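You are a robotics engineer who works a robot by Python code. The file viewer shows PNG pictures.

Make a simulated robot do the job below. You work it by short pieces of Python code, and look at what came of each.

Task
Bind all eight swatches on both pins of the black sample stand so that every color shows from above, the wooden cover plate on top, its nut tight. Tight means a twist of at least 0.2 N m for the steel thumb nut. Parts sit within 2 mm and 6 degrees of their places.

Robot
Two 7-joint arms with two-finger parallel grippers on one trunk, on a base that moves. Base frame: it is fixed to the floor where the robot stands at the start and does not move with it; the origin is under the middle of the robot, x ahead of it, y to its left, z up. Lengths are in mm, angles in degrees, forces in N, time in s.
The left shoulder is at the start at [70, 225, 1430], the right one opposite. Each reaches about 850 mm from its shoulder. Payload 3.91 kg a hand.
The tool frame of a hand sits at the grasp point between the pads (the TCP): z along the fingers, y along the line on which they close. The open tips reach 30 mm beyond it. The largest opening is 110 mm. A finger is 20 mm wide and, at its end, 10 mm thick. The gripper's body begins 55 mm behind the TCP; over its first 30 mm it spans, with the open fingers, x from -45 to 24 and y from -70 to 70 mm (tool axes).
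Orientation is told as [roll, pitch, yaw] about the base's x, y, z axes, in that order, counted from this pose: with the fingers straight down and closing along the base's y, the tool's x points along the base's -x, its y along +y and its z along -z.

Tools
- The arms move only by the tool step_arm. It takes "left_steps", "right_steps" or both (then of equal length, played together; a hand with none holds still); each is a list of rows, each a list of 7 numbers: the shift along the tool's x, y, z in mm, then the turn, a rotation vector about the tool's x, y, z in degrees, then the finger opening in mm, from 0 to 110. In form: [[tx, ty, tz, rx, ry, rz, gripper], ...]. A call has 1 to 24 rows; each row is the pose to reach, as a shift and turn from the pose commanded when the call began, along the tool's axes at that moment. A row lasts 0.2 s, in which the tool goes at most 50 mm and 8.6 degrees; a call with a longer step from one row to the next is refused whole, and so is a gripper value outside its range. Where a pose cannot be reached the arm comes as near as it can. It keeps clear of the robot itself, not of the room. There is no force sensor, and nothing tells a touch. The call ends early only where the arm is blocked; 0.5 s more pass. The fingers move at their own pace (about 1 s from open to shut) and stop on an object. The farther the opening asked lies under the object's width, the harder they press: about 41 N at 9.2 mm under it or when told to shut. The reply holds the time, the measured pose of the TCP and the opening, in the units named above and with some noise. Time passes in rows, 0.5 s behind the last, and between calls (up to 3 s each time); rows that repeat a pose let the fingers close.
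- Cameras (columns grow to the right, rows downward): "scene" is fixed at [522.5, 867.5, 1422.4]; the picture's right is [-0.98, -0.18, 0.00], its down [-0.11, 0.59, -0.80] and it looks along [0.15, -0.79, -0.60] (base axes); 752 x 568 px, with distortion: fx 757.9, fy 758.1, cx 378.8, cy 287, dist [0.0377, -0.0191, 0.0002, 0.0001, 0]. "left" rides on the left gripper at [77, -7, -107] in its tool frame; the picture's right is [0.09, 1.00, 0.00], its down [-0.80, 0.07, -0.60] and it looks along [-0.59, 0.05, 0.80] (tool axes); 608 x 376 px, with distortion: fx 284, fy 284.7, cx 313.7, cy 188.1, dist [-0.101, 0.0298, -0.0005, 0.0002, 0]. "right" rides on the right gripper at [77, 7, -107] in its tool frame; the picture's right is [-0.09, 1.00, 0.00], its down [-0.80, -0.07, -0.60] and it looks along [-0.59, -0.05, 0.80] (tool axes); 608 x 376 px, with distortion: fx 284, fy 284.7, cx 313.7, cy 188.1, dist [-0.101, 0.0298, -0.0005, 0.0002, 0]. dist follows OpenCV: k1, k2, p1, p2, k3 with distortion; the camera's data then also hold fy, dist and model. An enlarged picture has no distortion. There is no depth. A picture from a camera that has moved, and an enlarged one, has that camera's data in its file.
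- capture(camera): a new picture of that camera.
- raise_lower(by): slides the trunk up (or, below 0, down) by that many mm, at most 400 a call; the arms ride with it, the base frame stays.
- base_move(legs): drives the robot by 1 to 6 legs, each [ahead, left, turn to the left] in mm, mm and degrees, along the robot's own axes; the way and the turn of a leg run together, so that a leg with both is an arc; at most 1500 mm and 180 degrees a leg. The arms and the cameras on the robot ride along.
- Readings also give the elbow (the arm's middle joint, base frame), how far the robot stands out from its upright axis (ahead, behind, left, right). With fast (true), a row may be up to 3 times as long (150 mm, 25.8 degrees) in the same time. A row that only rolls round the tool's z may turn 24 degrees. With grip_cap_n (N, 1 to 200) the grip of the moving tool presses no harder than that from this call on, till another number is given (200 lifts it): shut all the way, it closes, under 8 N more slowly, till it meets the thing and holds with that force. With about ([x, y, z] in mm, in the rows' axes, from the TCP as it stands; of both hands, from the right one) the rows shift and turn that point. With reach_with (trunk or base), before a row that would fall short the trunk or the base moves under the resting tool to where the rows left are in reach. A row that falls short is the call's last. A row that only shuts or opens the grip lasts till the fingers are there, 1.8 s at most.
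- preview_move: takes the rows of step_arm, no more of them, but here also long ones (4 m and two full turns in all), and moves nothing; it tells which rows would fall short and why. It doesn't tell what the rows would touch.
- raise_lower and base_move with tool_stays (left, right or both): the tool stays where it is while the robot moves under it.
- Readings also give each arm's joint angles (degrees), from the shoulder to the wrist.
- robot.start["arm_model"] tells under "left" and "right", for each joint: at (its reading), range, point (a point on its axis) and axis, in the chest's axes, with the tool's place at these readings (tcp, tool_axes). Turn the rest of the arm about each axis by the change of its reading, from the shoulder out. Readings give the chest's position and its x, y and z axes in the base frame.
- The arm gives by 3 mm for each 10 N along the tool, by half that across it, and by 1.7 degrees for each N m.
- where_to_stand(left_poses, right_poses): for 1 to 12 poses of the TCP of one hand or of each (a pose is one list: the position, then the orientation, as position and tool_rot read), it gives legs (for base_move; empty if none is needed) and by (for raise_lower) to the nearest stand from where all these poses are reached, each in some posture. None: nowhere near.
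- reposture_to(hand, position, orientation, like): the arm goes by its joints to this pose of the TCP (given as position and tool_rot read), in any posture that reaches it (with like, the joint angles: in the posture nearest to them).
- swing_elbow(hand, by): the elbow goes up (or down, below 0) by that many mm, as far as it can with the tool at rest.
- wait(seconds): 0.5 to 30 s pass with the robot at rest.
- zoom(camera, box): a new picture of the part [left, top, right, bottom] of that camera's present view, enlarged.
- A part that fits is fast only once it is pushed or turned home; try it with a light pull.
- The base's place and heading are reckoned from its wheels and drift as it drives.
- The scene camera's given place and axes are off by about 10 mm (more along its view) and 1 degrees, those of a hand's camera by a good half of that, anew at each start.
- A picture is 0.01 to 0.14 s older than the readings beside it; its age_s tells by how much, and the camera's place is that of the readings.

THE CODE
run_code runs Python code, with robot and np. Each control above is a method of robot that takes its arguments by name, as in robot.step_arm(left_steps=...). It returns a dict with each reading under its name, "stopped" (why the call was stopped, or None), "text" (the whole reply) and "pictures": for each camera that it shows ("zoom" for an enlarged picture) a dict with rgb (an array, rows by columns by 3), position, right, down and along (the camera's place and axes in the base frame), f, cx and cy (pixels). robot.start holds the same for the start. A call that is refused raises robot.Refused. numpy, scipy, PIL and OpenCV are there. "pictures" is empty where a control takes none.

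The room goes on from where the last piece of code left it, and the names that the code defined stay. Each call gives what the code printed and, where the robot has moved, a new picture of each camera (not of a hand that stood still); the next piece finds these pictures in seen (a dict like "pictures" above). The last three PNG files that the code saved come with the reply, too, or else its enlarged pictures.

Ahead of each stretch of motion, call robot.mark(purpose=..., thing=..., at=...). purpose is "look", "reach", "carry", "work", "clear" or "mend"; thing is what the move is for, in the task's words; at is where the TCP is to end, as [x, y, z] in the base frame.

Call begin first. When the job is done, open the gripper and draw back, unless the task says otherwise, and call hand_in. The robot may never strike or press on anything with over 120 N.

Request:
begin()

```text
The code runs in /workdir/runs/start0.
time_s: 0.0
left_position: [431.9, 418.3, 1134.5]
left_tool_rot: [-0.1, 0.1, 0.0]
left_gripper_width: 109.7
left_joint angles: [-37.7, 121.4, 13.1, 104.8, -56.2, 16.5, 123.9]
left_elbow: [183.4, 476.7, 1544.8]
right_position: [441.0, -55.0, 1062.7]
right_tool_rot: [-0.1, 0.1, -0.1]
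right_gripper_width: 110.1
right_joint angles: [6.3, -6.5, -20.6, 104.0, -10.1, -112.3, 30.5]
right_elbow: [123.2, -184.2, 1138.6]
trunk travel left (down, up): [-925.0, 15.0]
robot x, y, heading: [0.1, 0.6, 0.1]
stands out: [491.0, 265.0, 559.0, 283.0]
chest position: [5.1, 3.3, 1429.7]
chest axes: [[1.0, 0.0, -0.0033], [0.0, 1.0, -0.0018], [0.0033, 0.0018, 1.0]]
at 0 s; pictures: scene, right, left
```

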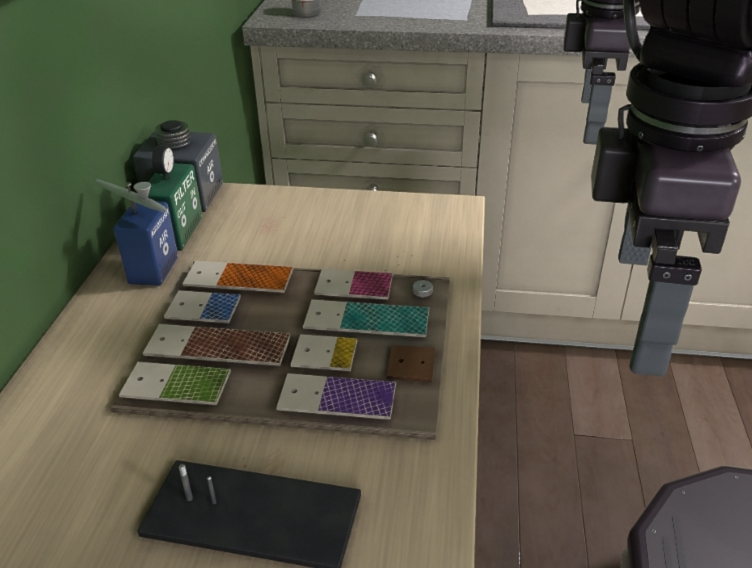

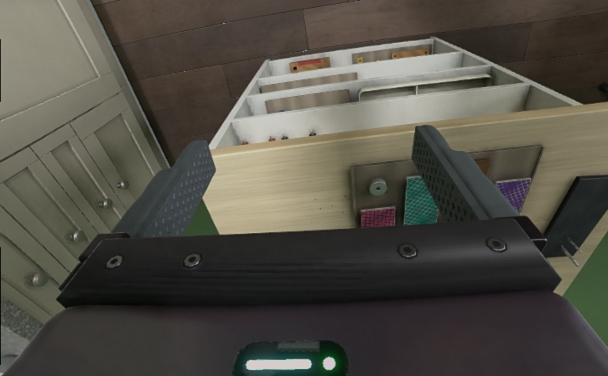

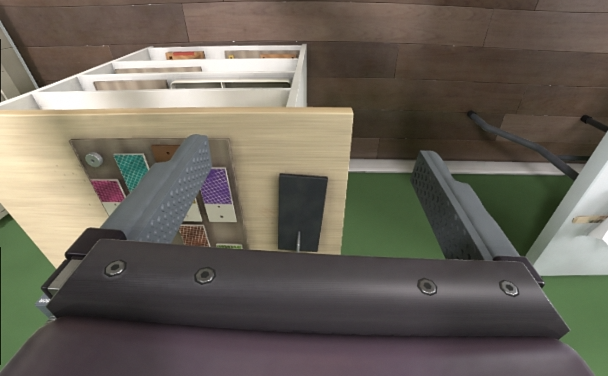

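```python
import cv2, json
from PIL import Image
print(robot.start.keys())
for k,v in robot.start['pictures'].items():
    print(k,{a:(b if a!='rgb' else b.shape) for a,b in v.items()})
print(json.dumps(robot.start['arm_model'],default=lambda o:o.tolist()))
z1=robot.zoom(camera='scene',box=[100,240,460,450])
z2=robot.zoom(camera='scene',box=[120,440,380,568])
for z in (z1,z2):
    print({a:(b if a!='rgb' else b.shape) for a,b in z['pictures']['zoom'].items()})
```

```text
dict_keys(['stopped', 'text', 'time_s', 'left_position', 'left_tool_rot', 'left_gripper_width', 'left_joint angles', 'left_elbow', 'right_position', 'right_tool_rot', 'right_gripper_width', 'right_joint angles', 'right_elbow', 'trunk travel left (down, up)', 'robot x, y, heading', 'stands out', 'chest position', 'chest axes', 'pictures', 'arm_model'])
scene {'position': array([ 522.5,  867.5, 1422.4]), 'right': array([-0.9833, -0.1818,  0.    ]), 'down': array([-0.1092,  0.5905, -0.7996]), 'along': array([ 0.1454, -0.7863, -0.6005]), 'f': 757.9, 'cx': 378.8, 'cy': 287.0, 'fy': 758.1, 'dist': array([ 0.0377, -0.0191,  0.0002,  0.0001,  0.    ]), 'model': 'radial', 'age_s': 0.039, 'rgb': (568, 752, 3)}
right {'position': array([ 363.5,  -48. , 1169.6]), 'right': array([ 0.0888,  0.996 , -0.0021]), 'down': array([ 0.8024, -0.0703,  0.5927]), 'along': array([ 0.5902, -0.0543, -0.8054]), 'f': 284.0, 'cx': 313.7, 'cy': 188.1, 'fy': 284.7, 'dist': array([-0.101 ,  0.0298, -0.0005,  0.0002,  0.    ]), 'model': 'radial', 'age_s': 0.031, 'rgb': (376, 608, 3)}
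left {'position': array([ 355.9,  413.3, 1240.2]), 'right': array([-0.0861,  0.9962, -0.0012]), 'down': array([0.8018, 0.07  , 0.5934]), 'along': array([ 0.5913,  0.0502, -0.8049]), 'f': 284.0, 'cx': 313.7, 'cy': 188.1, 'fy': 284.7, 'dist': array([-0.101 ,  0.0298, -0.0005,  0.0002,  0.    ]), 'model': 'radial', 'age_s': 0.021, 'rgb': (376, 608, 3)}
{"left": {"at": [-37.67, 121.39, 13.14, 104.78, -56.18, 16.52, 123.93], "range": [[-66.0, 170.0], [-23.0, 147.0], [-147.0, 147.0], [2.0, 144.0], [-84.0, 84.0], [-115.0, 115.0], [-172.0, 172.0]], "point": [[65.2, 152.4, 0.7], [65.2, 222.4, 0.8], [93.8, 299.1, 38.2], [178.2, 475.9, 116.5], [411.3, 397.3, -28.7], [423.6, 415.2, -100.5], [423.9, 415.4, -155.5]], "axis": [[0.0, -1.0, -0.0018], [0.7936, 0.0011, -0.6085], [-0.317, -0.8528, -0.415], [-0.3254, 0.5087, -0.7971], [-0.5337, -0.7946, -0.2893], [-0.8296, 0.5584, -0.0032], [-0.0056, -0.0026, 1.0]], "slides": [false, false, false, false, false, false, false], "tcp": [424.7, 415.7, -290.5], "tool_axes": [[-1.0, 0.0002, -0.0056], [0.0002, 1.0, 0.0026], [0.0056, 0.0026, -1.0]]}, "right": {"at": [6.31, -6.48, -20.55, 103.97, -10.08, -112.34, 30.51], "range": [[-66.0, 170.0], [-23.0, 147.0], [-147.0, 147.0], [2.0, 144.0], [-84.0, 84.0], [-115.0, 115.0], [-172.0, 172.0]], "point": [[65.2, -157.6, 0.1], [65.2, -227.6, 0.0], [75.4, -217.3, -88.8], [117.5, -186.3, -293.2], [372.5, -93.8, -203.3], [432.1, -58.7, -174.4], [432.4, -58.5, -229.4]], "axis": [[0.0, -1.0, -0.0018], [-0.9936, 0.0002, -0.1132], [0.1125, 0.1147, -0.987], [0.3608, -0.9302, -0.067], [0.3327, 0.1955, -0.9226], [0.5077, -0.8615, 0.0005], [0.0057, 0.0027, -1.0]], "slides": [false, false, false, false, false, false, false], "tcp": [433.2, -58.2, -364.4], "tool_axes": [[-1.0, 0.0001, -0.0057], [0.0, 1.0, 0.0027], [0.0057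, 0.0027, -1.0]]}}
{'position': array([ 522.5,  867.5, 1422.4]), 'right': array([-0.9833, -0.1818,  0.    ]), 'down': array([-0.1092,  0.5905, -0.7996]), 'along': array([ 0.1454, -0.7863, -0.6005]), 'f': 1588.9, 'cx': 581.7, 'cy': 162.2, 'age_s': 0.039, 'rgb': (567, 752, 3)}
{'position': array([ 522.5,  867.5, 1422.4]), 'right': array([-0.9833, -0.1818,  0.    ]), 'down': array([-0.1092,  0.5905, -0.7996]), 'along': array([ 0.1454, -0.7863, -0.6005]), 'f': 2203.9, 'cx': 748.4, 'cy': -267.2, 'age_s': 0.039, 'rgb': (567, 752, 3)}
at 0 s; pictures: 002_zoom.png, 003_zoom.png
```

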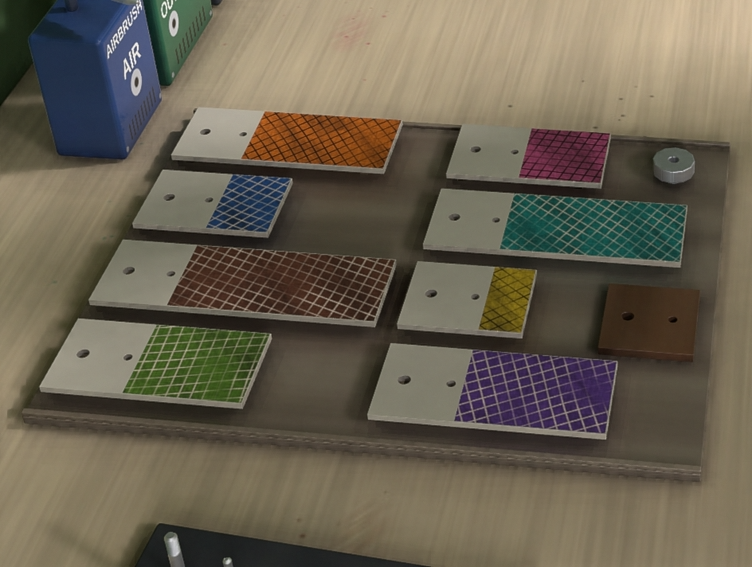

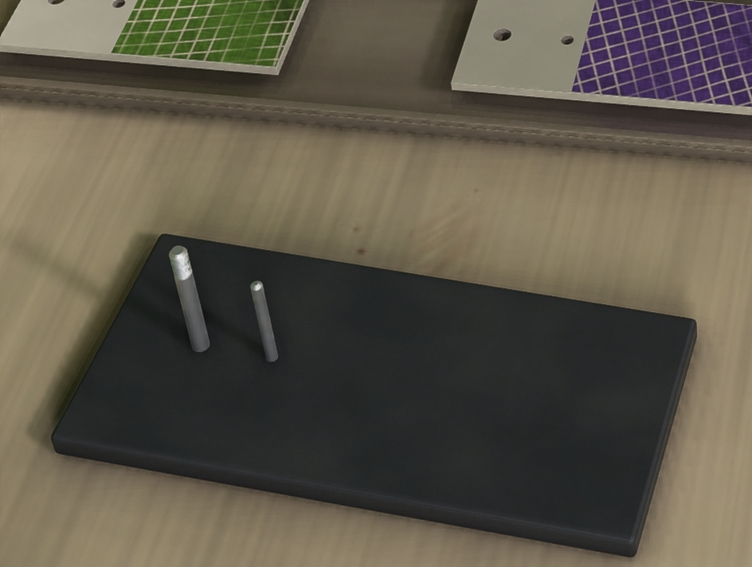

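```python
from scipy.spatial.transform import Rotation as Rot
def ray(cam,u,v):
    f=cam['f']; fy=cam.get('fy',f)
    if 'dist' in cam and cam['dist'] is not None:
        K=np.array([[f,0,cam['cx']],[0,fy,cam['cy']],[0,0,1]])
        p=cv2.undistortPointsIter(np.array([[[u,v]]],float),K,np.array(cam['dist'],float),None,None,(3,100,1e-9))[0,0]
    else:
        p=np.array([(u-cam['cx'])/f,(v-cam['cy'])/fy])
    d=p[0]*np.array(cam['right'])+p[1]*np.array(cam['down'])+np.array(cam['along'])
    return np.array(cam['position'],float),d/np.linalg.norm(d)
def onz(cam,u,v,z):
    o,d=ray(cam,u,v); return o+d*(z-o[2])/d[2]
def proj(cam,P):
    P=np.atleast_2d(np.array(P,float))-cam['position']
    x=P@cam['right'];y=P@cam['down'];z=P@cam['along']
    x=x/z;y=y/z
    if 'dist' in cam and cam['dist'] is not None:
        k1,k2,p1,p2,k3=cam['dist'];r2=x*x+y*y
        r=1+k1*r2+k2*r2*r2+k3*r2**3
        x,y=x*r+2*p1*x*y+p2*(r2+2*x*x),y*r+p1*(r2+2*y*y)+2*p2*x*y
    return np.c_[cam['cx']+cam['f']*x,cam['cy']+cam.get('fy',cam['f'])*y].squeeze()
def tri(obs):
    A=np.zeros((3,3));b=np.zeros(3)
    rs=[ray(*o) for o in obs]
    for o,d in rs:
        M=np.eye(3)-np.outer(d,d);A+=M;b+=M@o
    p=np.linalg.solve(A,b)
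    return p,[round(float(np.linalg.norm(np.cross(p-o,d))),2) for o,d in rs]
def zoom(c,box):
    return robot.zoom(camera=c,box=box)['pictures']['zoom']
def save(name,img): Image.fromarray(img).save(name)
S0=robot.start['pictures']
ZL1=zoom('left',[50,120,250,260]); ZL2=zoom('left',[240,160,360,260]); ZR1=zoom('right',[340,135,550,240])
for z in (ZL1,ZL2,ZR1): print({a:(b if a!='rgb' else b.shape) for a,b in z.items()})
```

```text
{'position': array([ 355.9,  413.3, 1240.2]), 'right': array([-0.0861,  0.9962, -0.0012]), 'down': array([0.8018, 0.07  , 0.5934]), 'along': array([ 0.5913,  0.0502, -0.8049]), 'f': 710.5, 'cx': 740.7, 'cy': 183.0, 'age_s': 0.021, 'rgb': (378, 608, 3)}
{'position': array([ 355.9,  413.3, 1240.2]), 'right': array([-0.0861,  0.9962, -0.0012]), 'down': array([0.8018, 0.07  , 0.5934]), 'along': array([ 0.5913,  0.0502, -0.8049]), 'f': 1061.6, 'cx': 356.2, 'cy': 105.5, 'age_s': 0.021, 'rgb': (378, 608, 3)}
{'position': array([ 363.5,  -48. , 1169.6]), 'right': array([ 0.0888,  0.996 , -0.0021]), 'down': array([ 0.8024, -0.0703,  0.5927]), 'along': array([ 0.5902, -0.0543, -0.8054]), 'f': 764.8, 'cx': -71.1, 'cy': 190.1, 'age_s': 0.031, 'rgb': (378, 608, 3)}
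at 0 s; pictures: 004_zoom.png, 005_zoom.png, 006_zoom.png
```

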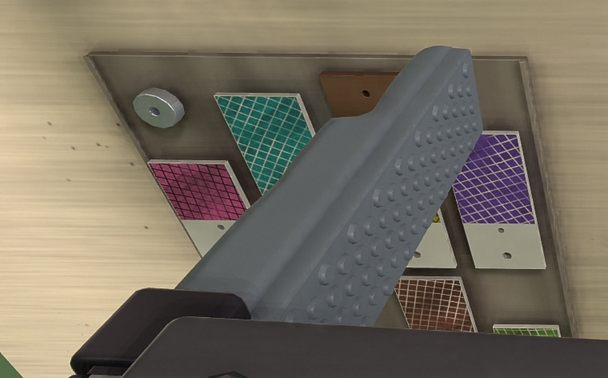

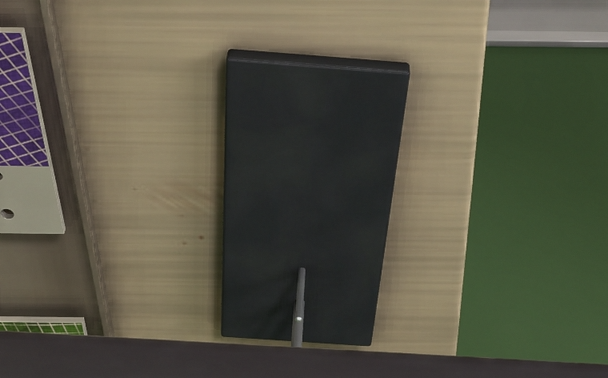

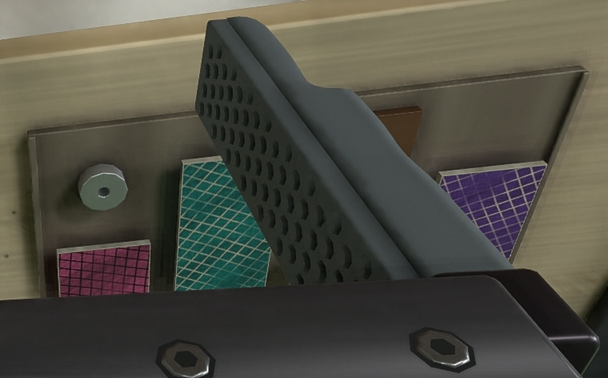

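```python
Z1=z1['pictures']['zoom'];Z2=z2['pictures']['zoom']
print('nut hole',tri([(Z1,673.5,159.5),(ZL1,154,111),(ZR1,104.5,190.5)]))
print('nut hole',tri([(Z1,673.5,159.5),(ZL1,154,111)]),tri([(Z1,673.5,159.5),(ZR1,104.5,190.5)]),tri([(ZL1,154,111),(ZR1,104.5,190.5)]))
print('purple big',tri([(Z1,404,380),(ZL1,507,255)]))
print('purple small',tri([(Z1,451,383.5),(ZL1,501,230)]))
print('cover small',tri([(Z1,673,320),(ZL1,366,93)]))
print('small pin top',tri([(Z2,257,285),(ZL2,299,318)]))
print('small pin base',tri([(Z2,271,359),(ZL2,302,270)]))
print('stand corner',tri([(Z2,695,320),(ZL2,229,61)]))
print('stand corner',tri([(Z2,635,543),(ZL2,409,74)]))
ZA=zoom('scene',[165,450,235,515]);ZB=zoom('scene',[370,260,460,390]);ZC=zoom('scene',[260,350,400,430])
```

```text
nut hole (array([629.22850507,  34.0419456 , 810.9961426 ]), [18.73, 12.8, 7.07])
nut hole (array([617.06089379,  62.3051952 , 833.17306179]), [13.64, 13.64]) (array([624.76924128,  33.2618494 , 805.46972685]), [12.52, 12.52]) (array([639.14920563,  29.56625759, 812.36847049]), [3.75, 3.75])
purple big (array([736.36543552, 270.75506484, 819.885468  ]), [13.21, 13.21])
purple small (array([710.81061092, 268.99578182, 820.02925375]), [13.23, 13.23])
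cover small (array([601.11235803, 191.64678581, 815.38772659]), [13.93, 13.93])
small pin top (array([775.3442428 , 425.4208001 , 845.98674322]), [11.94, 11.94])
small pin base (array([776.03570729, 426.03219905, 808.75083438]), [12.84, 12.84])
stand corner (array([638.72101177, 383.07167853, 807.07723371]), [13.22, 13.22])
stand corner (array([640.60651486, 470.82813439, 804.80039789]), [12.86, 12.86])
at 0 s; pictures: 007_zoom.png, 008_zoom.png, 009_zoom.png
```

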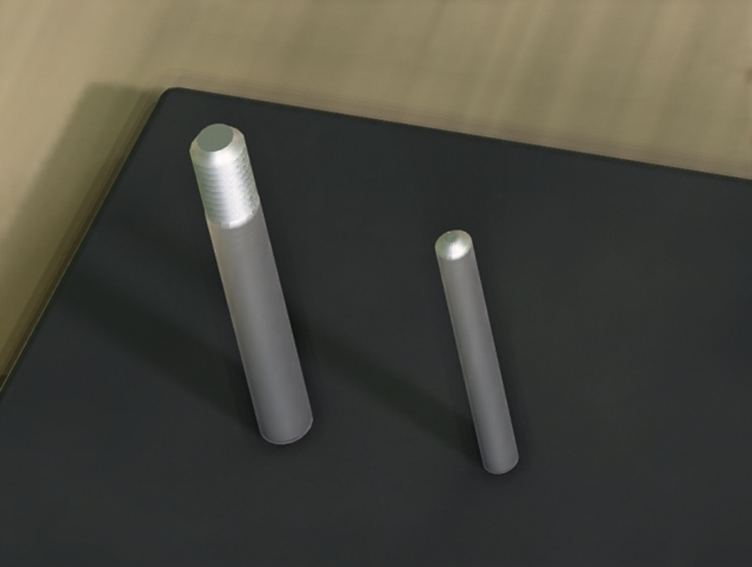

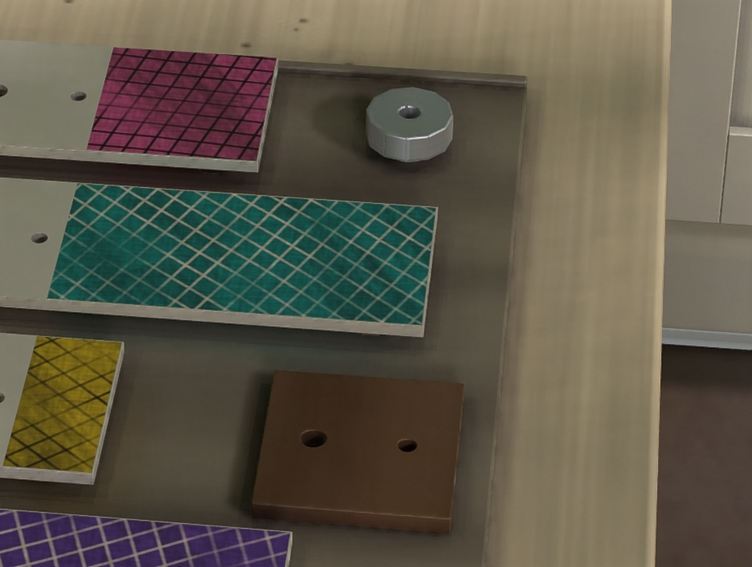

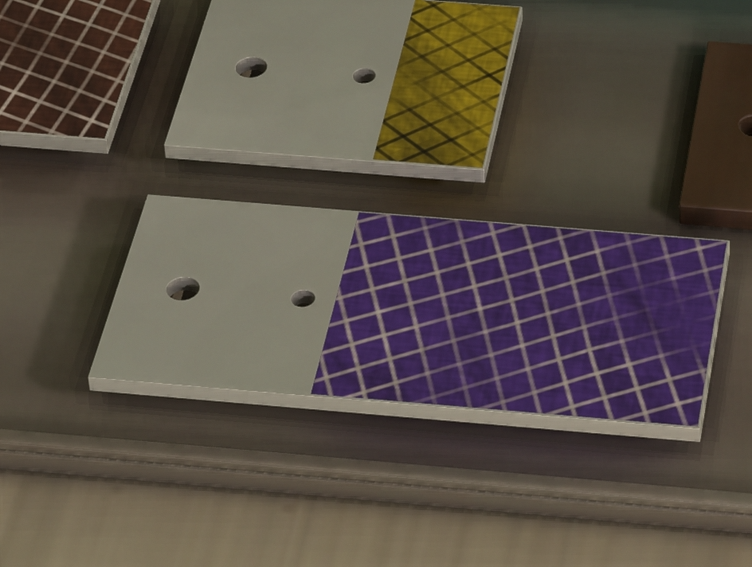

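```python
R0=np.diag([-1.,1,-1])
def Rtool(rpy): return Rot.from_euler('xyz',rpy,degrees=True).as_matrix()@R0
def pose(r,h): return np.array(r[h+'_position'],float),Rtool(r[h+'_tool_rot'])
def overlay(cam,pts,name=None,col=(255,0,0),img=None):
    im=cam['rgb'].copy() if img is None else img
    for p in np.atleast_2d(proj(cam,pts)):
        cv2.drawMarker(im,(int(round(p[0])),int(round(p[1]))),col,cv2.MARKER_CROSS,9,1)
    if name: save(name,im)
    return im
ZF1=zoom('scene',[600,200,725,390]);ZF2=zoom('scene',[560,50,640,155])
for h,Zf,n in (('left',ZF1,'a.png'),('right',ZF2,'b.png')):
    p,R=pose(robot.start,h)
    pts=[p+R@np.array([x,y,30]) for x in(-10,10) for y in (-65,-55,55,65)]
    print(h,proj(Zf,pts).round(1))
    overlay(Zf,pts,n)
    cam=S0[h]
    print('cam in tool',R.T@(cam['position']-p),R.T@cam['right'],R.T@cam['down'],R.T@cam['along'])
p,R=pose(robot.start,'left')
pts=[p+R@np.array([x,y,30]) for x in(-10,10) for y in (-65,-55,55,65)]
ZF3=zoom('left',[150,100,490,260]);overlay(ZF3,pts,'c.png')
```

```text
left [[284.7 101.1]
 [286.7 122.3]
 [313.  400.3]
 [315.9 430.5]
 [365.1 108.8]
 [368.2 130.2]
 [409.1 411.2]
 [413.5 441.8]]
cam in tool [  76.18436545   -5.1842418  -105.55830662] [ 8.60977745e-02  9.96200839e-01 -3.88427230e-04] [-0.8007631   0.06896177 -0.59491977] [-0.59270391  0.05160294  0.80377792]
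right [[209.6 194.3]
 [210.2 210.2]
 [216.6 404. ]
 [217.2 423.4]
 [293.9 200. ]
 [295.  216.1]
 [309.6 411. ]
 [311.1 430.6]]
cam in tool [  77.6985568     6.67837673 -106.77637171] [-8.70650503e-02  9.96155351e-01  2.09427993e-04] [-0.8014858  -0.06993624 -0.5939786 ] [-0.59169866 -0.05186586  0.80446026]
at 0 s; pictures: a.png, b.png, c.png
```

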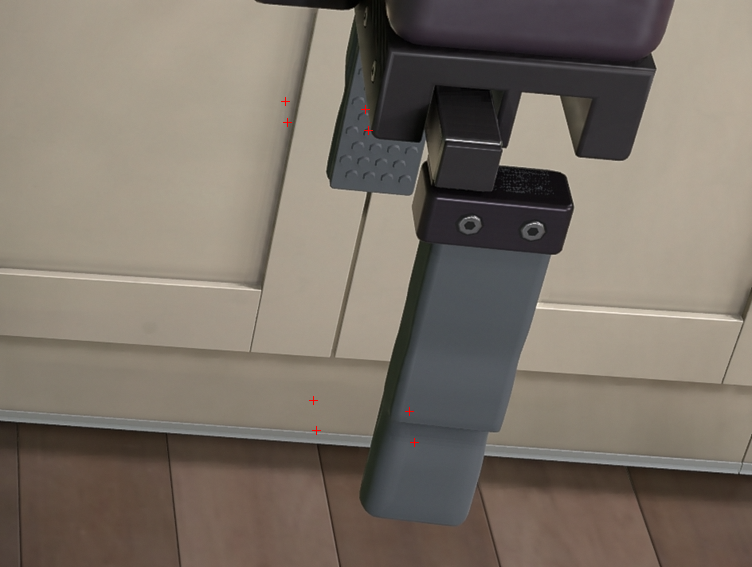

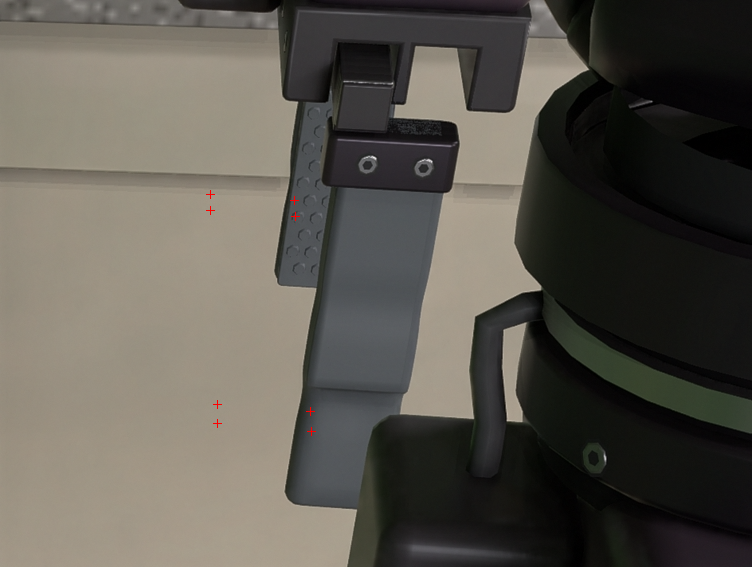

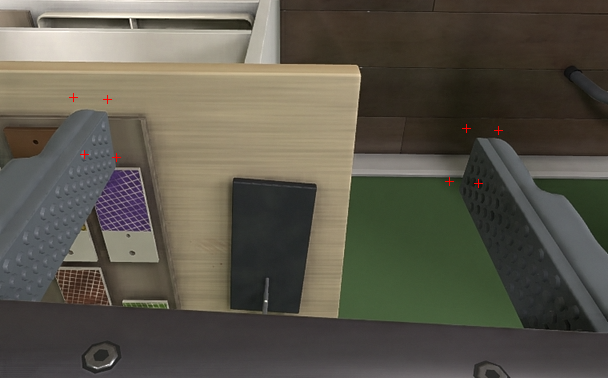

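```python
for i in range(5):
    r=robot.capture(camera='left')
    print({k:v for k,v in r.items() if k not in('pictures','text')}, r['pictures']['left']['position'], r['pictures']['left']['along'])
print(r['text'])
ZT1=zoom('left',[165,120,265,182]);ZT2=zoom('left',[385,135,485,197])
print({a:(b if a!='rgb' else b.shape) for a,b in ZT1.items()})
```

```text
{'stopped': None, 'taken': ''} [ 355.9  413.3 1240.2] [ 0.5913  0.0502 -0.8049]
{'stopped': None, 'taken': ''} [ 355.9  413.3 1240.2] [ 0.5913  0.0502 -0.8049]
{'stopped': None, 'taken': ''} [ 355.9  413.3 1240.2] [ 0.5913  0.0502 -0.8049]
{'stopped': None, 'taken': ''} [ 355.9  413.3 1240.2] [ 0.5913  0.0502 -0.8049]
{'stopped': None, 'taken': ''} [ 355.9  413.3 1240.2] [ 0.5913  0.0502 -0.8049]
taken
{'position': array([ 355.9,  413.3, 1240.2]), 'right': array([-0.0861,  0.9962, -0.0012]), 'down': array([0.8018, 0.07  , 0.5934]), 'along': array([ 0.5913,  0.0502, -0.8049]), 'f': 1647.5, 'cx': 891.2, 'cy': 410.0, 'age_s': 0.021, 'rgb': (378, 608, 3)}
at 0 s; pictures: 018_zoom.png, 019_zoom.png
```

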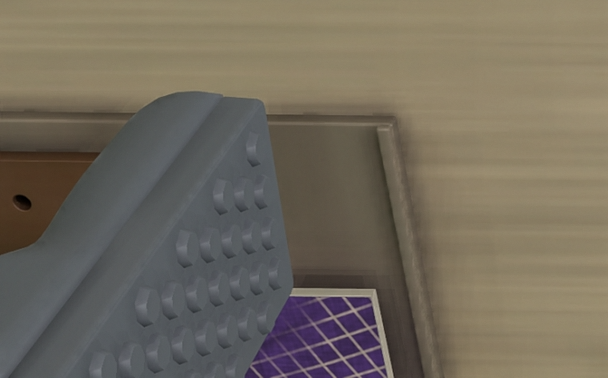

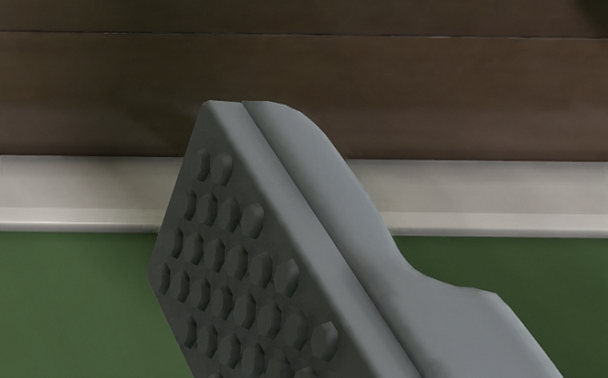

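```python
from scipy.optimize import least_squares
def camR(c):
    M=np.c_[c['right'],c['down'],c['along']];U,_,Vt=np.linalg.svd(M);return U@Vt
def corr(c,d):
    R=camR(c);R2=R@Rot.from_rotvec(np.radians(d[3:6])).as_matrix()
    o=dict(c);o['position']=np.array(c['position'])+R@d[:3];o['right'],o['down'],o['along']=R2.T
    return o
pL,RL=pose(robot.start,'left');pR,RR=pose(robot.start,'right')
fl=lambda *a:pL+RL@np.array(a,float); fr=lambda *a:pR+RR@np.array(a,float)
fixed=[('left',ZT1,fl(9.7,-55,29.7),264,100),('left',ZT1,fl(-9.7,-55,29.7),293,288),('left',ZT2,fl(9.7,55,29.7),204,101),('left',ZT2,fl(-9.7,55,29.7),148,277),
('right',ZR1,fr(9.7,55,29.7),207,20),('right',ZR1,fr(-9.7,55,29.7),196,112),
('scene',ZF1,fl(-10,-55,30),331,189),('scene',ZF1,fl(10,-55,30),415,195),('scene',ZF1,fl(0,64,29),413,521),('scene',ZF2,fr(-10,-55,30),278,285),('scene',ZF2,fr(-10,63,29),286,501)]
free={'nut':[('scene',Z1,673.5,159.5),('left',ZL1,154,111),('right',ZR1,104.5,190.5)],
'pb':[('scene',Z1,404,380),('left',ZL1,507,255)],'ps':[('scene',Z1,451,383.5),('left',ZL1,501,230)],
'cs':[('scene',Z1,673,320),('left',ZL1,366,93)],'spt':[('scene',Z2,257,285),('left',ZL2,299,318)],'spb':[('scene',Z2,271,359),('left',ZL2,302,270)],
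'sc1':[('scene',Z2,695,320),('left',ZL2,229,61)],'sc2':[('scene',Z2,635,543),('left',ZL2,409,74)],
'tc1':[('scene',Z1,729,143),('left',ZL1,86,55),('right',ZR1,28,133)],'tc2':[('scene',Z1,701,469),('left',ZL1,526,59),('right',ZR1,587,69)],
'pc':[('scene',Z1,606,433),('left',ZL1,519,135),('right',ZR1,546,165)],'mg':[('scene',Z1,611,133),('left',ZL1,149,163),('right',ZR1,57,253)],'te':[('scene',Z1,687,205),('left',ZL1,215,96),('right',ZR1,183,163)]}
names=list(free);idx={'scene':0,'left':6,'right':12}
x0=np.r_[np.zeros(18),np.concatenate([tri([o[1:] for o in free[n]])[0] for n in names])]
def res(x):
    r=[x[0:3]/10,x[3:6]/1,x[6:9]/4,x[9:12]/.6,x[12:15]/4,x[15:18]/.6]
    for cn,c,P,u,v in fixed:
        cc=corr(c,x[idx[cn]:idx[cn]+6]);d=(P-cc['position'])@cc['along'];r.append((proj(cc,P)-[u,v])*d/c['f']/1.0)
    for i,n in enumerate(names):
        P=x[18+3*i:21+3*i]
        for cn,c,u,v in free[n]:
            cc=corr(c,x[idx[cn]:idx[cn]+6]);d=(P-cc['position'])@cc['along'];r.append((proj(cc,P)-[u,v])*d/c['f']/0.7)
    g=lambda n:x[18+3*names.index(n):21+3*names.index(n)]
    r.append(np.array([g('tc1')[2]-g('tc2')[2],g('sc1')[2]-g('sc2')[2],g('sc1')[2]-g('spb')[2],g('pb')[2]-g('mg')[2],g('pb')[2]-g('te')[2],g('pb')[2]-g('pc')[2]])/0.7)
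    return np.concatenate(r)
s=least_squares(res,x0);np.set_printoptions(suppress=True,precision=2,linewidth=160)
print(s.x[:18].reshape(3,6),s.cost);print(res(s.x)[18:])
for i,n in enumerate(names):print(n,s.x[18+3*i:21+3*i])
dS,dL,dR=s.x[0:6],s.x[6:12],s.x[12:18]
```

```text
[[  1.08 -14.65   6.26   0.44  -0.97   0.47]
 [  0.11  -3.5    2.9   -0.01  -0.64   0.21]
 [  0.36   1.82   2.88  -0.36   0.49  -0.76]] 18.947795820490732
[ 0.51 -0.04  0.68  0.   -0.21  0.02 -0.57 -0.12  0.22  0.27 -0.35 -0.48  0.02  0.44 -0.14  0.82  0.52 -1.29 -0.42  0.07  0.08 -0.74  0.65 -0.78  0.97  0.05
 -0.44  0.11  0.73 -0.62  0.58  0.75  0.01  0.02 -0.01  0.02 -0.21 -0.38  0.24 -0.35  0.43  0.78 -0.49  0.73 -0.04 -0.23  0.18 -0.09 -0.59 -0.2   0.09 -0.73
 -0.53 -0.94  0.75 -0.72  0.72  0.95 -0.46 -0.01  0.09  1.23  0.9   1.7  -1.15  1.11 -0.04  0.24 -0.61  0.38 -0.61  0.    0.2  -0.5  -1.08 -0.11 -0.38 -0.3
  0.24 -0.89 -0.41 -0.19  0.03 -0.52  0.07  0.04 -0.27  0.19  0.08 -0.38 -0.1  -0.26]
nut [632.81  31.08 820.29]
pb [749.42 254.58 817.55]
ps [723.98 252.21 816.31]
cs [612.82 172.74 809.91]
spt [786.84 412.21 845.31]
spb [787.93 412.49 807.52]
sc1 [647.67 370.39 807.57]
sc2 [648.2  458.9  807.44]
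tc1 [601.07 -10.53 806.22]
tc2 [581.13 282.65 806.41]
pc [633.8  275.65 817.74]
mg [679.55   6.3  817.82]
te [618.66  74.37 817.62]
at 0 s; pictures: none, as the robot has not moved
```

```python
C1=corr(Z1,dS)
SW={ # big hole, small hole, corners: far-right(-y), near-right, near-left(+y), far-left
'orange':[(205,131.5),(243,134),(196,108),(403,121),(385,168),(172,155)],
'blue':[(169,197),(209,200),(160,170),(292,178),(271,232),(133,223)],
'brown':[(129,270.5),(171,273.5),(121,240),(396,260),(376,321),(89,299)],
'green':[(83,353.5),(127,357),(77,319),(271,333),(243,403),(41,387)],
'magenta':[(476,149),(515,152),(462,124),(611,133),(602,183),(447,173)],
'teal':[(454,217),(496,220),(441,189),(687,205),(681,262),(423,245)],
'yellow':[(431,294),(474.5,297),(416,262),(537,269),(524,333),(398,324)],
'purple':[(404,380),(451,383.5),(389,344),(618,361),(606,433),(368,415)]}
LAY={}
for n,v in SW.items():
    P=np.array([onz(C1,*p,817.5) for p in v])
    ax=(P[2]-P[3])+(P[5]-P[4]);yaw=np.degrees(np.arctan2(ax[1],ax[0]))
    LAY[n]=dict(big=P[0],small=P[1],yaw=yaw,L=np.linalg.norm(ax)/2,c=P[2:])
    print(n,P[0][:2],P[1][:2],'d %.1f L %.1f W %.1f %.1f yaw %.1f end %.1f'%(np.linalg.norm(P[0]-P[1]),np.linalg.norm(ax)/2,np.linalg.norm(P[2]-P[5]),np.linalg.norm(P[3]-P[4]),yaw,np.linalg.norm((P[2]+P[5])/2-P[0])))
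CB=corr(ZB,dS)
print('cover',np.array([onz(CB,*p,810) for p in [(314,438),(407,445),(274,371),(464,383),(451,517),(253,504)]]))
print('nut',np.array([onz(CB,*p,820) for p in [(409,112),(366,112),(453,114)]]))
CA=corr(ZA,dS)
b=onz(CA,286,424,807.5);sm=onz(CA,500,461,807.5);print('pins',b,sm,np.linalg.norm(b-sm))
def height(c,u,v,xy):
    o,d=ray(c,u,v);t=((np.array(xy[:2])-o[:2])@d[:2])/(d[:2]@d[:2]);return o+t*d
print(height(CA,216,138,b),height(CA,233,210,b),height(CA,453,240,sm))
print('scale px/mm',CA['f']/((b-CA['position'])@CA['along']))
C2=corr(Z2,dS);print(np.array([onz(C2,*p,807.5) for p in [(162,234),(696,320),(636,543),(52,435)]]))
CS=corr(S0['scene'],dS);print('table',np.array([onz(CS,*p,798) for p in [(484,197),(476,560),(222,184),(0,395)]]))
```

```text
orange [947.79  49.74] [921.44  48.2 ] d 26.4 L 144.1 W 54.7 53.4 yaw 3.7 end 14.2
blue [943.21 121.83] [916.83 120.46] d 26.4 L 88.2 W 55.2 55.3 yaw 4.1 end 14.5
brown [938.38 193.96] [912.33 192.24] d 26.1 L 172.3 W 54.8 54.6 yaw 3.5 end 14.8
green [934.01 266.19] [908.27 264.55] d 25.8 L 114.9 W 55.6 55.9 yaw 3.9 end 13.7
magenta [763.21  38.59] [737.13  37.55] d 26.1 L 100.7 W 55.2 55.3 yaw 3.7 end 14.2
teal [759.23 110.87] [732.76 109.34] d 26.5 L 156.8 W 56.3 55.5 yaw 3.8 end 13.7
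yellow [754.11 183.46] [728.34 181.66] d 25.8 L 73.1 W 55.2 56.2 yaw 4.4 end 14.2
purple [749.77 255.21] [723.61 253.36] d 26.2 L 129.0 W 55.6 55.0 yaw 4.0 end 14.1
cover [[638.91 174.26 810.  ]
 [612.98 172.67 810.  ]
 [654.93 148.15 810.  ]
 [600.83 144.01 810.  ]
 [597.05 199.26 810.  ]
 [650.79 203.49 810.  ]]
nut [[633.21  31.59 820.  ]
 [646.37  33.83 820.  ]
 [619.62  30.33 820.  ]]
pins [814.05 411.49 807.5 ] [787.79 412.02 807.5 ] 26.26926974932088
[813.75 411.3  856.93] [813.88 411.38 844.88] [787.48 411.84 845.97]
scale px/mm 8.676169830076876
[[847.41 366.95 807.5 ]
 [646.89 370.37 807.5 ]
 [647.34 459.53 807.5 ]
 [849.04 455.1  807.5 ]]
table [[ 572.62 -261.26  798.  ]
 [ 525.21  423.2   798.  ]
 [1021.5  -233.08  798.  ]
 [1098.13  301.64  798.  ]]
at 0 s; pictures: none, as the robot has not moved
```

```python
def gp(n,back=26):
    l=LAY[n];a=np.radians(l['yaw']);return [l['big'][0]-back*np.cos(a),l['big'][1]-back*np.sin(a),842,0,0,l['yaw']]
for back in (13,30,50):
    poses=[gp(n,back) for n in LAY]+[[814-back,411.5,838,0,0,-1],[814-back,411.5,900,0,0,-1],[633,31,842,0,0,4],[626,173,835,0,0,4]]
    r=robot.where_to_stand(left_poses=poses);print(back,r['text'])
print(np.array([onz(CS,628,540,z) for z in (200,250,300,350,400)]))
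ZBs=zoom('scene',[560,420,752,568])
```

```text
13 legs: [[225.0, 75.0, 0.0], [0.0, 0.0, -60.0]]
by: -200.0
30 legs: [[225.0, -75.0, 0.0], [0.0, 0.0, -30.0]]
by: -300.0
50 legs: [[225.0, -75.0, 0.0], [0.0, 0.0, -30.0]]
by: -300.0
[[253.07 -77.96 200.  ]
 [264.07 -40.1  250.  ]
 [275.08  -2.24 300.  ]
 [286.09  35.63 350.  ]
 [297.1   73.49 400.  ]]
at 0 s; pictures: scene, 023_zoom.png
```

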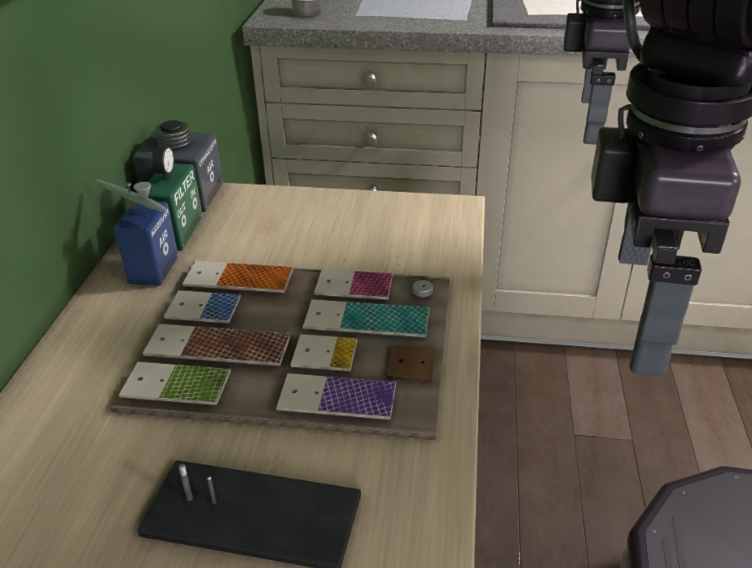

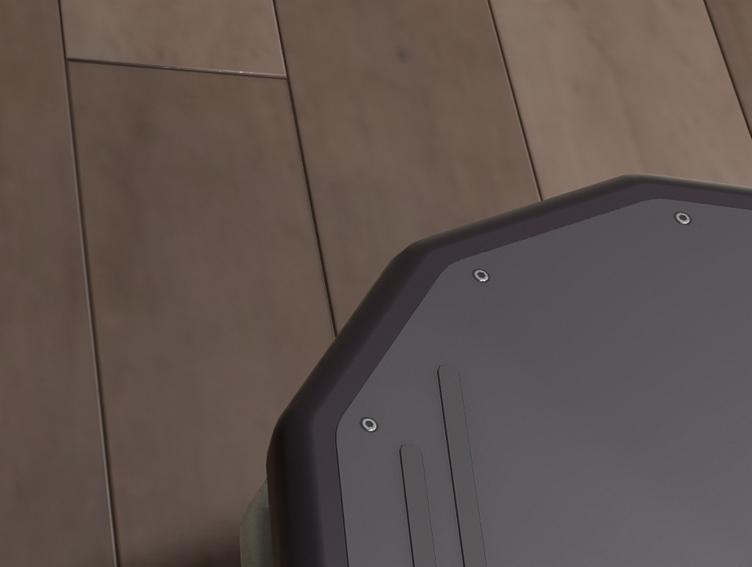

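```python
AM=robot.start['arm_model']
def fk(h,q,allp=False):
    m=AM[h];R=np.eye(3);t=np.zeros(3);pts=[];axs=[]
    for i in range(7):
        a=np.array(m['axis'][i]);a=a/np.linalg.norm(a);p=np.array(m['point'][i])
        pts.append(R@p+t);axs.append(R@a)
        Ri=Rot.from_rotvec(a*np.radians(q[i]-m['at'][i])).as_matrix()
        t=t+R@(p-Ri@p);R=R@Ri
    P=R@np.array(m['tcp'])+t;RT=R@np.array(m['tool_axes']).T
    return (P,RT,np.array(pts),np.array(axs)) if allp else (P,RT)
def ik(h,P,RT,q0,it=60):
    rg=np.array(AM[h]['range']);q=np.array(q0,float);mid=rg.mean(1);half=(rg[:,1]-rg[:,0])/2
    for k in range(it):
        p,R,pts,axs=fk(h,q,True)
        e=np.r_[P-p,200*Rot.from_matrix(RT@R.T).as_rotvec()]
        J=np.r_[np.cross(axs,p-pts).T,200*axs.T]
        Ji=J.T@np.linalg.inv(J@J.T+25*np.eye(6))
        g=-((q-mid)/half)**5*0.03*(k<it-10)
        dq=Ji@e+(np.eye(7)-np.linalg.pinv(J)@J)@g
        m=np.abs(dq).max()
        if m>0.2:dq*=0.2/m
        q=np.clip(q+np.degrees(dq),rg[:,0],rg[:,1])
    return q,np.linalg.norm(e)
def tochest(pose6,bx,by,hd,dz):
    Rb=Rot.from_euler('z',hd,degrees=True).as_matrix()
    c=np.array([bx,by,0])+Rb@np.array([5,3,1430+dz])
    return Rb.T@(np.array(pose6[:3])-c),Rb.T@Rtool(pose6[3:])
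q0=AM['left']['at']
tests={'orange':gp('orange',20),'green':gp('green',20),'mag':gp('magenta',20),'nut':[633,31,842,0,0,4],'cover':[626,173,835,0,0,4],'stand':[794,411.5,838,0,0,-1],'standup':[794,411.5,900,0,0,-1]}
for cand in [(225,0,-45,-200),(225,0,-45,-250),(225,50,-45,-250),(225,75,-60,-200),(225,30,-35,-300)]:
    print(cand)
    for n,p6 in tests.items():
        q,e=ik('left',*tochest(p6,*cand),q0);print('  ',n,q.round(0),round(e,1),fk('left',q,True)[2][3].round(0))
print(np.array([onz(CS,*p,0) for p in [(500,343),(740,360)]]))
```

```text
(225, 0, -45, -200)
   orange [-66. 124.  19.  75. -42.  25. 160.] 2.7 [229. 469.  54.]
   green [-11.  94. -23.  68. -59.  15. 121.] 0.0 [ 85. 522.   9.]
   mag [-46. 105.  12. 116. -54.  -4. 171.] 0.0 [138. 511.  44.]
   nut [-64.  98.  30. 133. -61. -20. 172.] 37.5 [117. 518.   8.]
   cover [  7. 117. -70. 136. -26. -14. 155.] 0.0 [ 56. 498. 122.]
   stand [ 16. 113. -89.  85. -19.  27. 126.] 0.0 [ 39. 506.  97.]
   standup [ 23. 122. -87.  90. -30.  29. 120.] 0.0 [ 10. 487. 132.]
(225, 0, -45, -250)
   orange [-57. 120.  20.  78. -53.  24. 155.] 0.0 [207. 478.  71.]
   green [ -1. 102. -35.  74. -58.  21. 126.] 0.0 [ 83. 518.  55.]
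   mag [-26. 101.   4. 120. -66.  -2. 171.] 0.0 [107. 517.  43.]
   nut [-32.  92.  11. 139. -75. -14. 172.] 50.4 [ 89. 522.   2.]
   cover [ 20. 127. -74. 142. -34.  -8. 156.] 0.0 [ 13. 474. 157.]
   stand [ 22. 120. -88.  89. -28.  29. 121.] 0.0 [ 16. 491. 126.]
   standup [ 27. 128. -83.  92. -39.  32. 116.] 0.0 [-10. 471. 153.]
(225, 50, -45, -250)
   orange [-63. 126.  26.  75. -52.  25. 160.] 0.0 [238. 459.  69.]
   green [-11. 100. -18.  77. -64.  16. 129.] 0.0 [ 92. 519.  41.]
   mag [-59. 106.  38. 116. -67.  -2. 172.] 18.7 [156. 507.  39.]
   nut [-66. 108.  46. 135. -69. -11. 172.] 88.3 [166. 504.  31.]
   cover [ 16. 118. -59. 143. -43. -11. 169.] 0.0 [ 40. 494. 127.]
   stand [ 21. 121. -82.  97. -31.  24. 125.] 0.0 [ 18. 489. 132.]
   standup [ 27. 129. -78.  99. -42.  27. 121.] 0.0 [-11. 468. 156.]
(225, 75, -60, -200)
   orange [-51. 105.  12.  78. -51.  17. 157.] 0.0 [142. 511.  38.]
   green [ 17. 109. -76.  82. -34.  25. 144.] 0.0 [ 47. 513.  77.]
   mag [ 13.  99. -47. 119. -56.  -7. 172.] 10.7 [ 71. 521.  38.]
   nut [  5.  96. -42. 135. -59. -21. 172.] 66.0 [ 79. 522.  18.]
   cover [  9. 120. -83. 139. -16. -18. 163.] 0.0 [ 46. 492. 133.]
   stand [  26.  120. -113.   93.   -6.   24.  135.] 0.0 [ -0. 492. 117.]
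   standup [  31.  131. -108.   98.  -19.   27.  128.] 0.0 [-35. 459. 156.]
(225, 30, -35, -300)
   orange [-65. 139.  33.  69. -58.  31. 157.] 0.0 [284. 410.  85.]
   green [-42. 117.   8.  76. -59.  27. 135.] 0.0 [170. 489.  91.]
   mag [-62. 118.  51. 114. -72.   6. 172.] 19.0 [209. 479.  62.]
   nut [-66. 117.  58. 134. -75.  -0. 172.] 90.0 [210. 481.  54.]
   cover [ 17. 114. -37. 144. -61.  -1. 172.] 2.1 [ 49. 502. 110.]
   stand [ 17. 119. -58.  95. -50.  24. 119.] 0.0 [ 37. 494. 127.]
   standup [ 21. 124. -54.  96. -58.  28. 116.] 0.0 [ 20. 480. 150.]
[[ 520.99 -835.45    0.  ]
 [-131.11 -877.75    0.  ]]
at 0 s; pictures: none, as the robot has not moved
```

```python
import itertools,time
rg=np.array(AM['left']['range'])
out=[];t0=time.time()
tests2={k:tests[k] for k in('orange','green','nut','cover','stand')}
for cand in itertools.product([225],[-120,-60,0],[0,-15,-25,-35],[-150,-220,-290]):
    ms=[];es=[];Q=[]
    for n,p6 in tests2.items():
        q,e=ik('left',*tochest(p6,*cand),q0,40);ms.append(np.minimum(q-rg[:,0],rg[:,1]-q).min());es.append(e);Q.append(q)
    out.append((cand,round(max(es),1),np.round(ms),np.array(Q)[:,3].round(),np.array(Q)[:,6].round()))
for o in out:
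    if o[1]<8:print(o)
print(time.time()-t0)
```

```text
((225, -120, -25, -290), np.float64(1.8), array([ 0.,  6.,  0., 10., 25.]), array([ 65.,  56., 137., 134.,  63.]), array([145., 124., 172., 143.,  94.]))
((225, -120, -35, -220), np.float64(0.3), array([ 0.,  7.,  7., 15., 43.]), array([ 71.,  57., 135., 129.,  64.]), array([148., 123., 165., 139., 108.]))
((225, -120, -35, -290), np.float64(0.0), array([13., 25.,  1.,  8., 34.]), array([ 74.,  58., 143., 136.,  69.]), array([143., 113., 169., 138., 104.]))
7.473083019256592
at 0 s; pictures: none, as the robot has not moved
```

```python
tests2['nut']=[633,31,842,0,0,-30];tests2['mag']=tests['mag']
for cand in itertools.product([240],[-120,-80],[-35,-42],[-240,-280]):
    print(cand)
    for n,p6 in tests2.items():
        q,e=ik('left',*tochest(p6,*cand),q0,50);print('   ',n,q.round(0),round(e,1))
CL0=corr(S0['left'],dL);CR0=corr(S0['right'],dR)
print('shelf',tri([(CL0,306,44),(CR0,433,38)]),tri([(CL0,152,47),(CR0,268,60)]))
ZBo=zoom('scene',[85,110,265,300])
```

```text
(240, -120, -35, -240)
    orange [-59. 122.  19.  77. -49.  25. 147.] 0.0
    green [-44. 105.  -0.  61. -53.  30. 116.] 0.0
    nut [  1. 111. -38. 140. -50. -11. 134.] 0.0
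    cover [ 17. 129. -79. 134. -26.  -2. 138.] 0.0
    stand [ 12. 109. -76.  70. -32.  37. 109.] 0.0
    mag [ -5. 102. -21. 119. -62.  -2. 156.] 0.0
(240, -120, -35, -280)
    orange [-52. 121.  17.  79. -55.  26. 144.] 0.0
    green [-31. 105.  -6.  62. -62.  29. 112.] 0.0
    nut [ 12. 116. -40. 144. -55.  -4. 136.] 6.2
    cover [ 26. 136. -78. 137. -34.   3. 137.] 0.0
    stand [ 15. 114. -75.  72. -37.  38. 106.] 0.0
    mag [  4. 106. -25. 123. -64.   3. 158.] 0.0
(240, -120, -42, -240)
    orange [-45. 110.   9.  80. -54.  20. 141.] 0.0
    green [ -2. 102. -44.  63. -52.  30. 115.] 0.0
    nut [ 10. 121. -58. 143. -38. -11. 130.] 0.0
    cover [ 18. 133. -92. 134. -16.  -0. 135.] 0.0
    stand [ 23. 112. -99.  69. -20.  40. 115.] 0.0
    mag [ 11. 113. -49. 124. -48.   1. 157.] 0.0
(240, -120, -42, -280)
    orange [-34. 110.   4.  81. -61.  20. 139.] 0.0
    green [  2. 107. -47.  66. -54.  33. 115.] 0.0
    nut [ 24. 127. -60. 144. -46.  -4. 132.] 31.9
    cover [ 26. 143. -91. 137. -26.   5. 133.] 0.0
    stand [ 24. 117. -95.  71. -28.  42. 109.] 0.0
    mag [ 19. 118. -50. 127. -53.   6. 158.] 0.0
(240, -80, -35, -240)
    orange [-63. 126.  23.  77. -49.  25. 151.] 0.0
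    green [-43. 106.   1.  67. -54.  27. 122.] 0.0
    nut [-19. 102. -10. 139. -62. -13. 142.] 0.0
    cover [ 16. 125. -71. 137. -31.  -6. 145.] 0.0
    stand [ 12. 112. -73.  78. -33.  32. 112.] 0.0
    mag [-35. 105.   8. 119. -61.  -1. 163.] 0.0
(240, -80, -35, -280)
    orange [-56. 125.  22.  79. -55.  26. 149.] 0.0
    green [-30. 107.  -4.  68. -61.  26. 118.] 0.0
    nut [ -4. 107. -17. 144. -64.  -6. 145.] 0.0
    cover [ 26. 132. -71. 141. -39.  -0. 145.] 0.0
    stand [ 16. 117. -72.  80. -39.  33. 110.] 0.0
    mag [-20. 105.   2. 122. -67.   2. 164.] 0.0
(240, -80, -42, -240)
    orange [-51. 114.  14.  81. -53.  21. 147.] 0.0
    green [ -1. 102. -41.  69. -54.  26. 119.] 0.0
    nut [  4. 113. -43. 143. -47. -13. 140.] 0.0
    cover [ 17. 131. -85. 138. -21.  -5. 141.] 0.0
    stand [ 21. 115. -93.  78. -22.  35. 116.] 0.0
    mag [  5. 107. -36. 123. -55.  -1. 162.] 0.0
(240, -80, -42, -280)
    orange [-42. 114.  11.  83. -59.  22. 145.] 0.0
    green [  3. 107. -43.  72. -56.  28. 119.] 0.0
    nut [ 18. 118. -46. 144. -54.  -5. 142.] 31.1
    cover [ 27. 140. -85. 142. -30.   1. 140.] 0.0
    stand [ 23. 121. -90.  80. -30.  37. 112.] 0.0
    mag [ 13. 111. -38. 127. -59.   4. 164.] 0.0
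shelf (array([556.86, 387.59,   0.42]), [3.83, 3.83]) (array([ 599.83, -247.59,    1.73]), [1.03, 1.03])
at 0 s; pictures: 025_zoom.png
```

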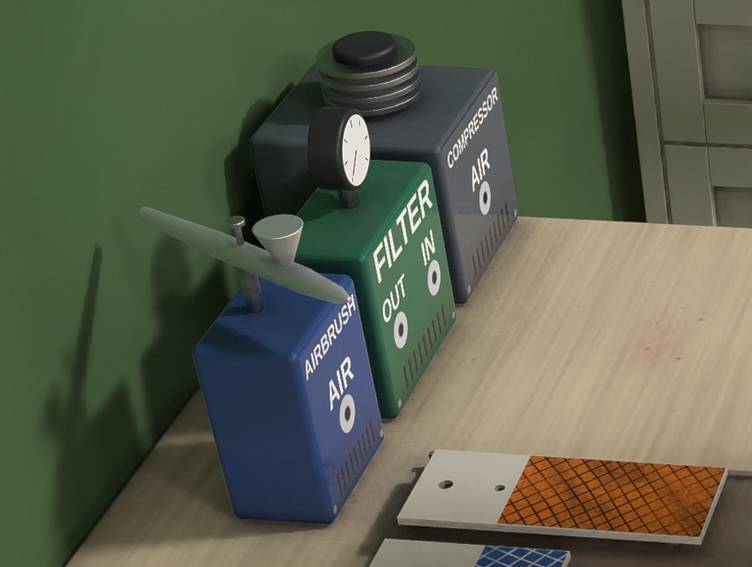

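```python
CBo=corr(ZBo,dS)
a=onz(CBo,333,523,798);b=onz(CBo,384,441,798);c=onz(CBo,235,517,798);print(a,b,c)
print(height(CBo,297,362,a),height(CBo,351,278,b))
o,d=ray(CBo,350,299);mid=(a+b)/2
for yy in (mid[1],):
    for uv in ((350,299),(142,211),(280,228)):
        o,d=ray(CBo,*uv);print(o+d*(yy-o[1])/d[1])
print(onz(CBo,396,418,798),onz(CBo,456,320,798))
```

```text
[1002.23   63.22  798.  ] [1005.9    -6.16  798.  ] [1050.69   66.58  798.  ]
[1001.73   62.92  887.95] [1005.43   -6.43  891.36]
[988.55  28.53 901.94]
[1082.41   28.53  939.22]
[1015.57   28.53  936.39]
[1008.16  -26.73  798.  ] [1013.82 -122.33  798.  ]
at 0 s; pictures: none, as the robot has not moved
```

```python
LOG=[]
def rec(r,tag=''):
    LOG.append((tag,r));
    print(tag,'stopped:',r['stopped'],'| t',r.get('time_s'),'pos',r.get('left_position'),'rot',r.get('left_tool_rot'),'w',r.get('left_gripper_width'),'q',r.get('left_joint angles'))
    return r
robot.mark(purpose='reach',thing='brown swatch',at=[908,192,845])
r=rec(robot.base_move(legs=[[263,-23,-35]]),'base');print(r['text'])
```

```text
base stopped: None | t 2.5 pos [835.0, 1.3, 1134.9] rot [-0.2, 0.0, -34.8] w 109.7 q [-37.5, 121.2, 13.0, 104.8, -56.3, 16.6, 123.8]
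time_s: 2.5
left_position: [835.0, 1.3, 1134.9]
left_tool_rot: [-0.2, 0.0, -34.8]
left_gripper_width: 109.7
left_joint angles: [-37.5, 121.2, 13.0, 104.8, -56.3, 16.6, 123.8]
left_elbow: [665.1, 191.0, 1545.8]
right_position: [570.1, -392.6, 1062.8]
right_tool_rot: [-0.2, 0.0, -34.8]
right_gripper_width: 110.1
right_joint angles: [6.2, -6.4, -20.6, 104.1, -10.1, -112.4, 30.6]
right_elbow: [236.6, -317.5, 1135.7]
trunk travel left (down, up): [-925.0, 15.0]
robot x, y, heading: [244.6, -99.3, -34.7]
stands out: [488.0, 265.0, 560.0, 282.0]
chest position: [244.3, -97.6, 1428.7]
chest axes: [[0.8214, -0.5703, -0.0014], [0.5703, 0.8214, -0.0025], [0.0026, 0.0012, 1.0]]
at 2 s; pictures: scene, right, left
```

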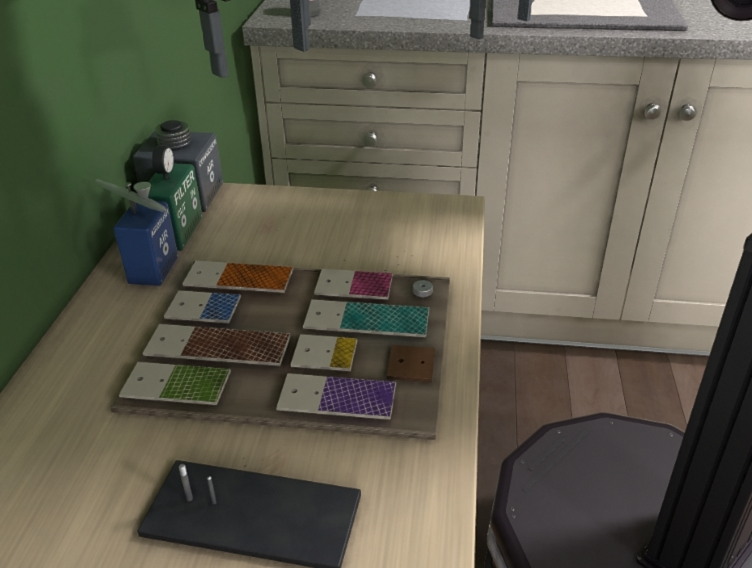

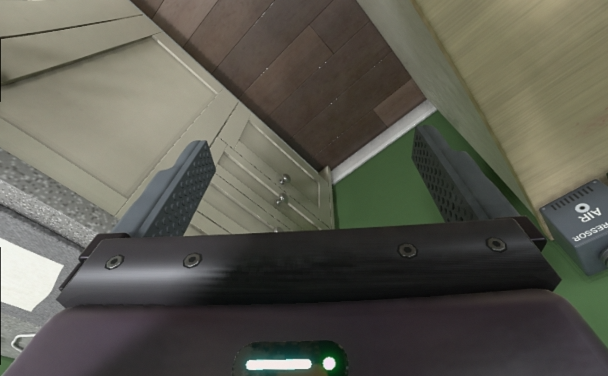

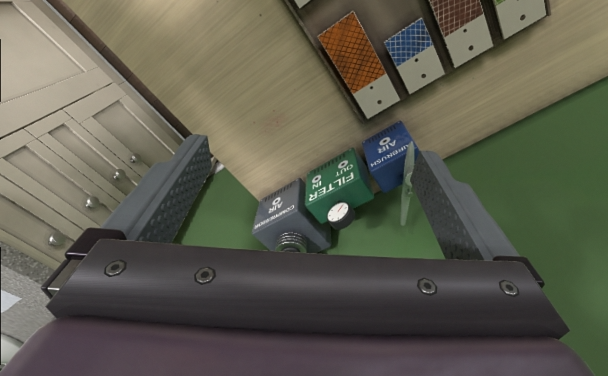

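```python
def camtool(r,cam,h='left'):
    p,R=pose(r,h);return R.T@(cam['position']-p),Rot.from_matrix(R.T@camR(cam)).as_rotvec(degrees=True)
print(camtool(robot.start,S0['left']),camtool(r,seen['left']))
print(camtool(robot.start,S0['right'],'right'),camtool(r,seen['right'],'right'))
V1=seen['left']
V1a=zoom('left',[345,50,455,120]);V1b=zoom('left',[440,0,555,72])
for V,n in((V1a,'a.png'),(V1b,'b.png')):
    overlay(corr(V,dL),[LAY[k][j] for k in LAY for j in('big','small')],n)
print({a:(b if a!='rgb' else b.shape) for a,b in V1a.items()})
```

```text
(array([  76.18,   -5.18, -105.56]), array([-29.48, -27.01,  81.95])) (array([  78.83,   -6.44, -105.48]), array([-29.42, -26.97,  81.79]))
(array([  77.7 ,    6.68, -106.78]), array([-27.58, -30.11,  91.45])) (array([  77.55,    6.25, -107.72]), array([-27.59, -30.15,  91.47]))
{'position': array([ 766.8,   41.3, 1240.4]), 'right': array([ 0.5 ,  0.87, -0.  ]), 'down': array([ 0.7 , -0.4 ,  0.59]), 'along': array([ 0.51, -0.3 , -0.8 ]), 'f': 1415.8, 'cx': -143.0, 'cy': 718.2, 'age_s': 0.024, 'rgb': (378, 608, 3)}
at 2 s; pictures: a.png, b.png
```

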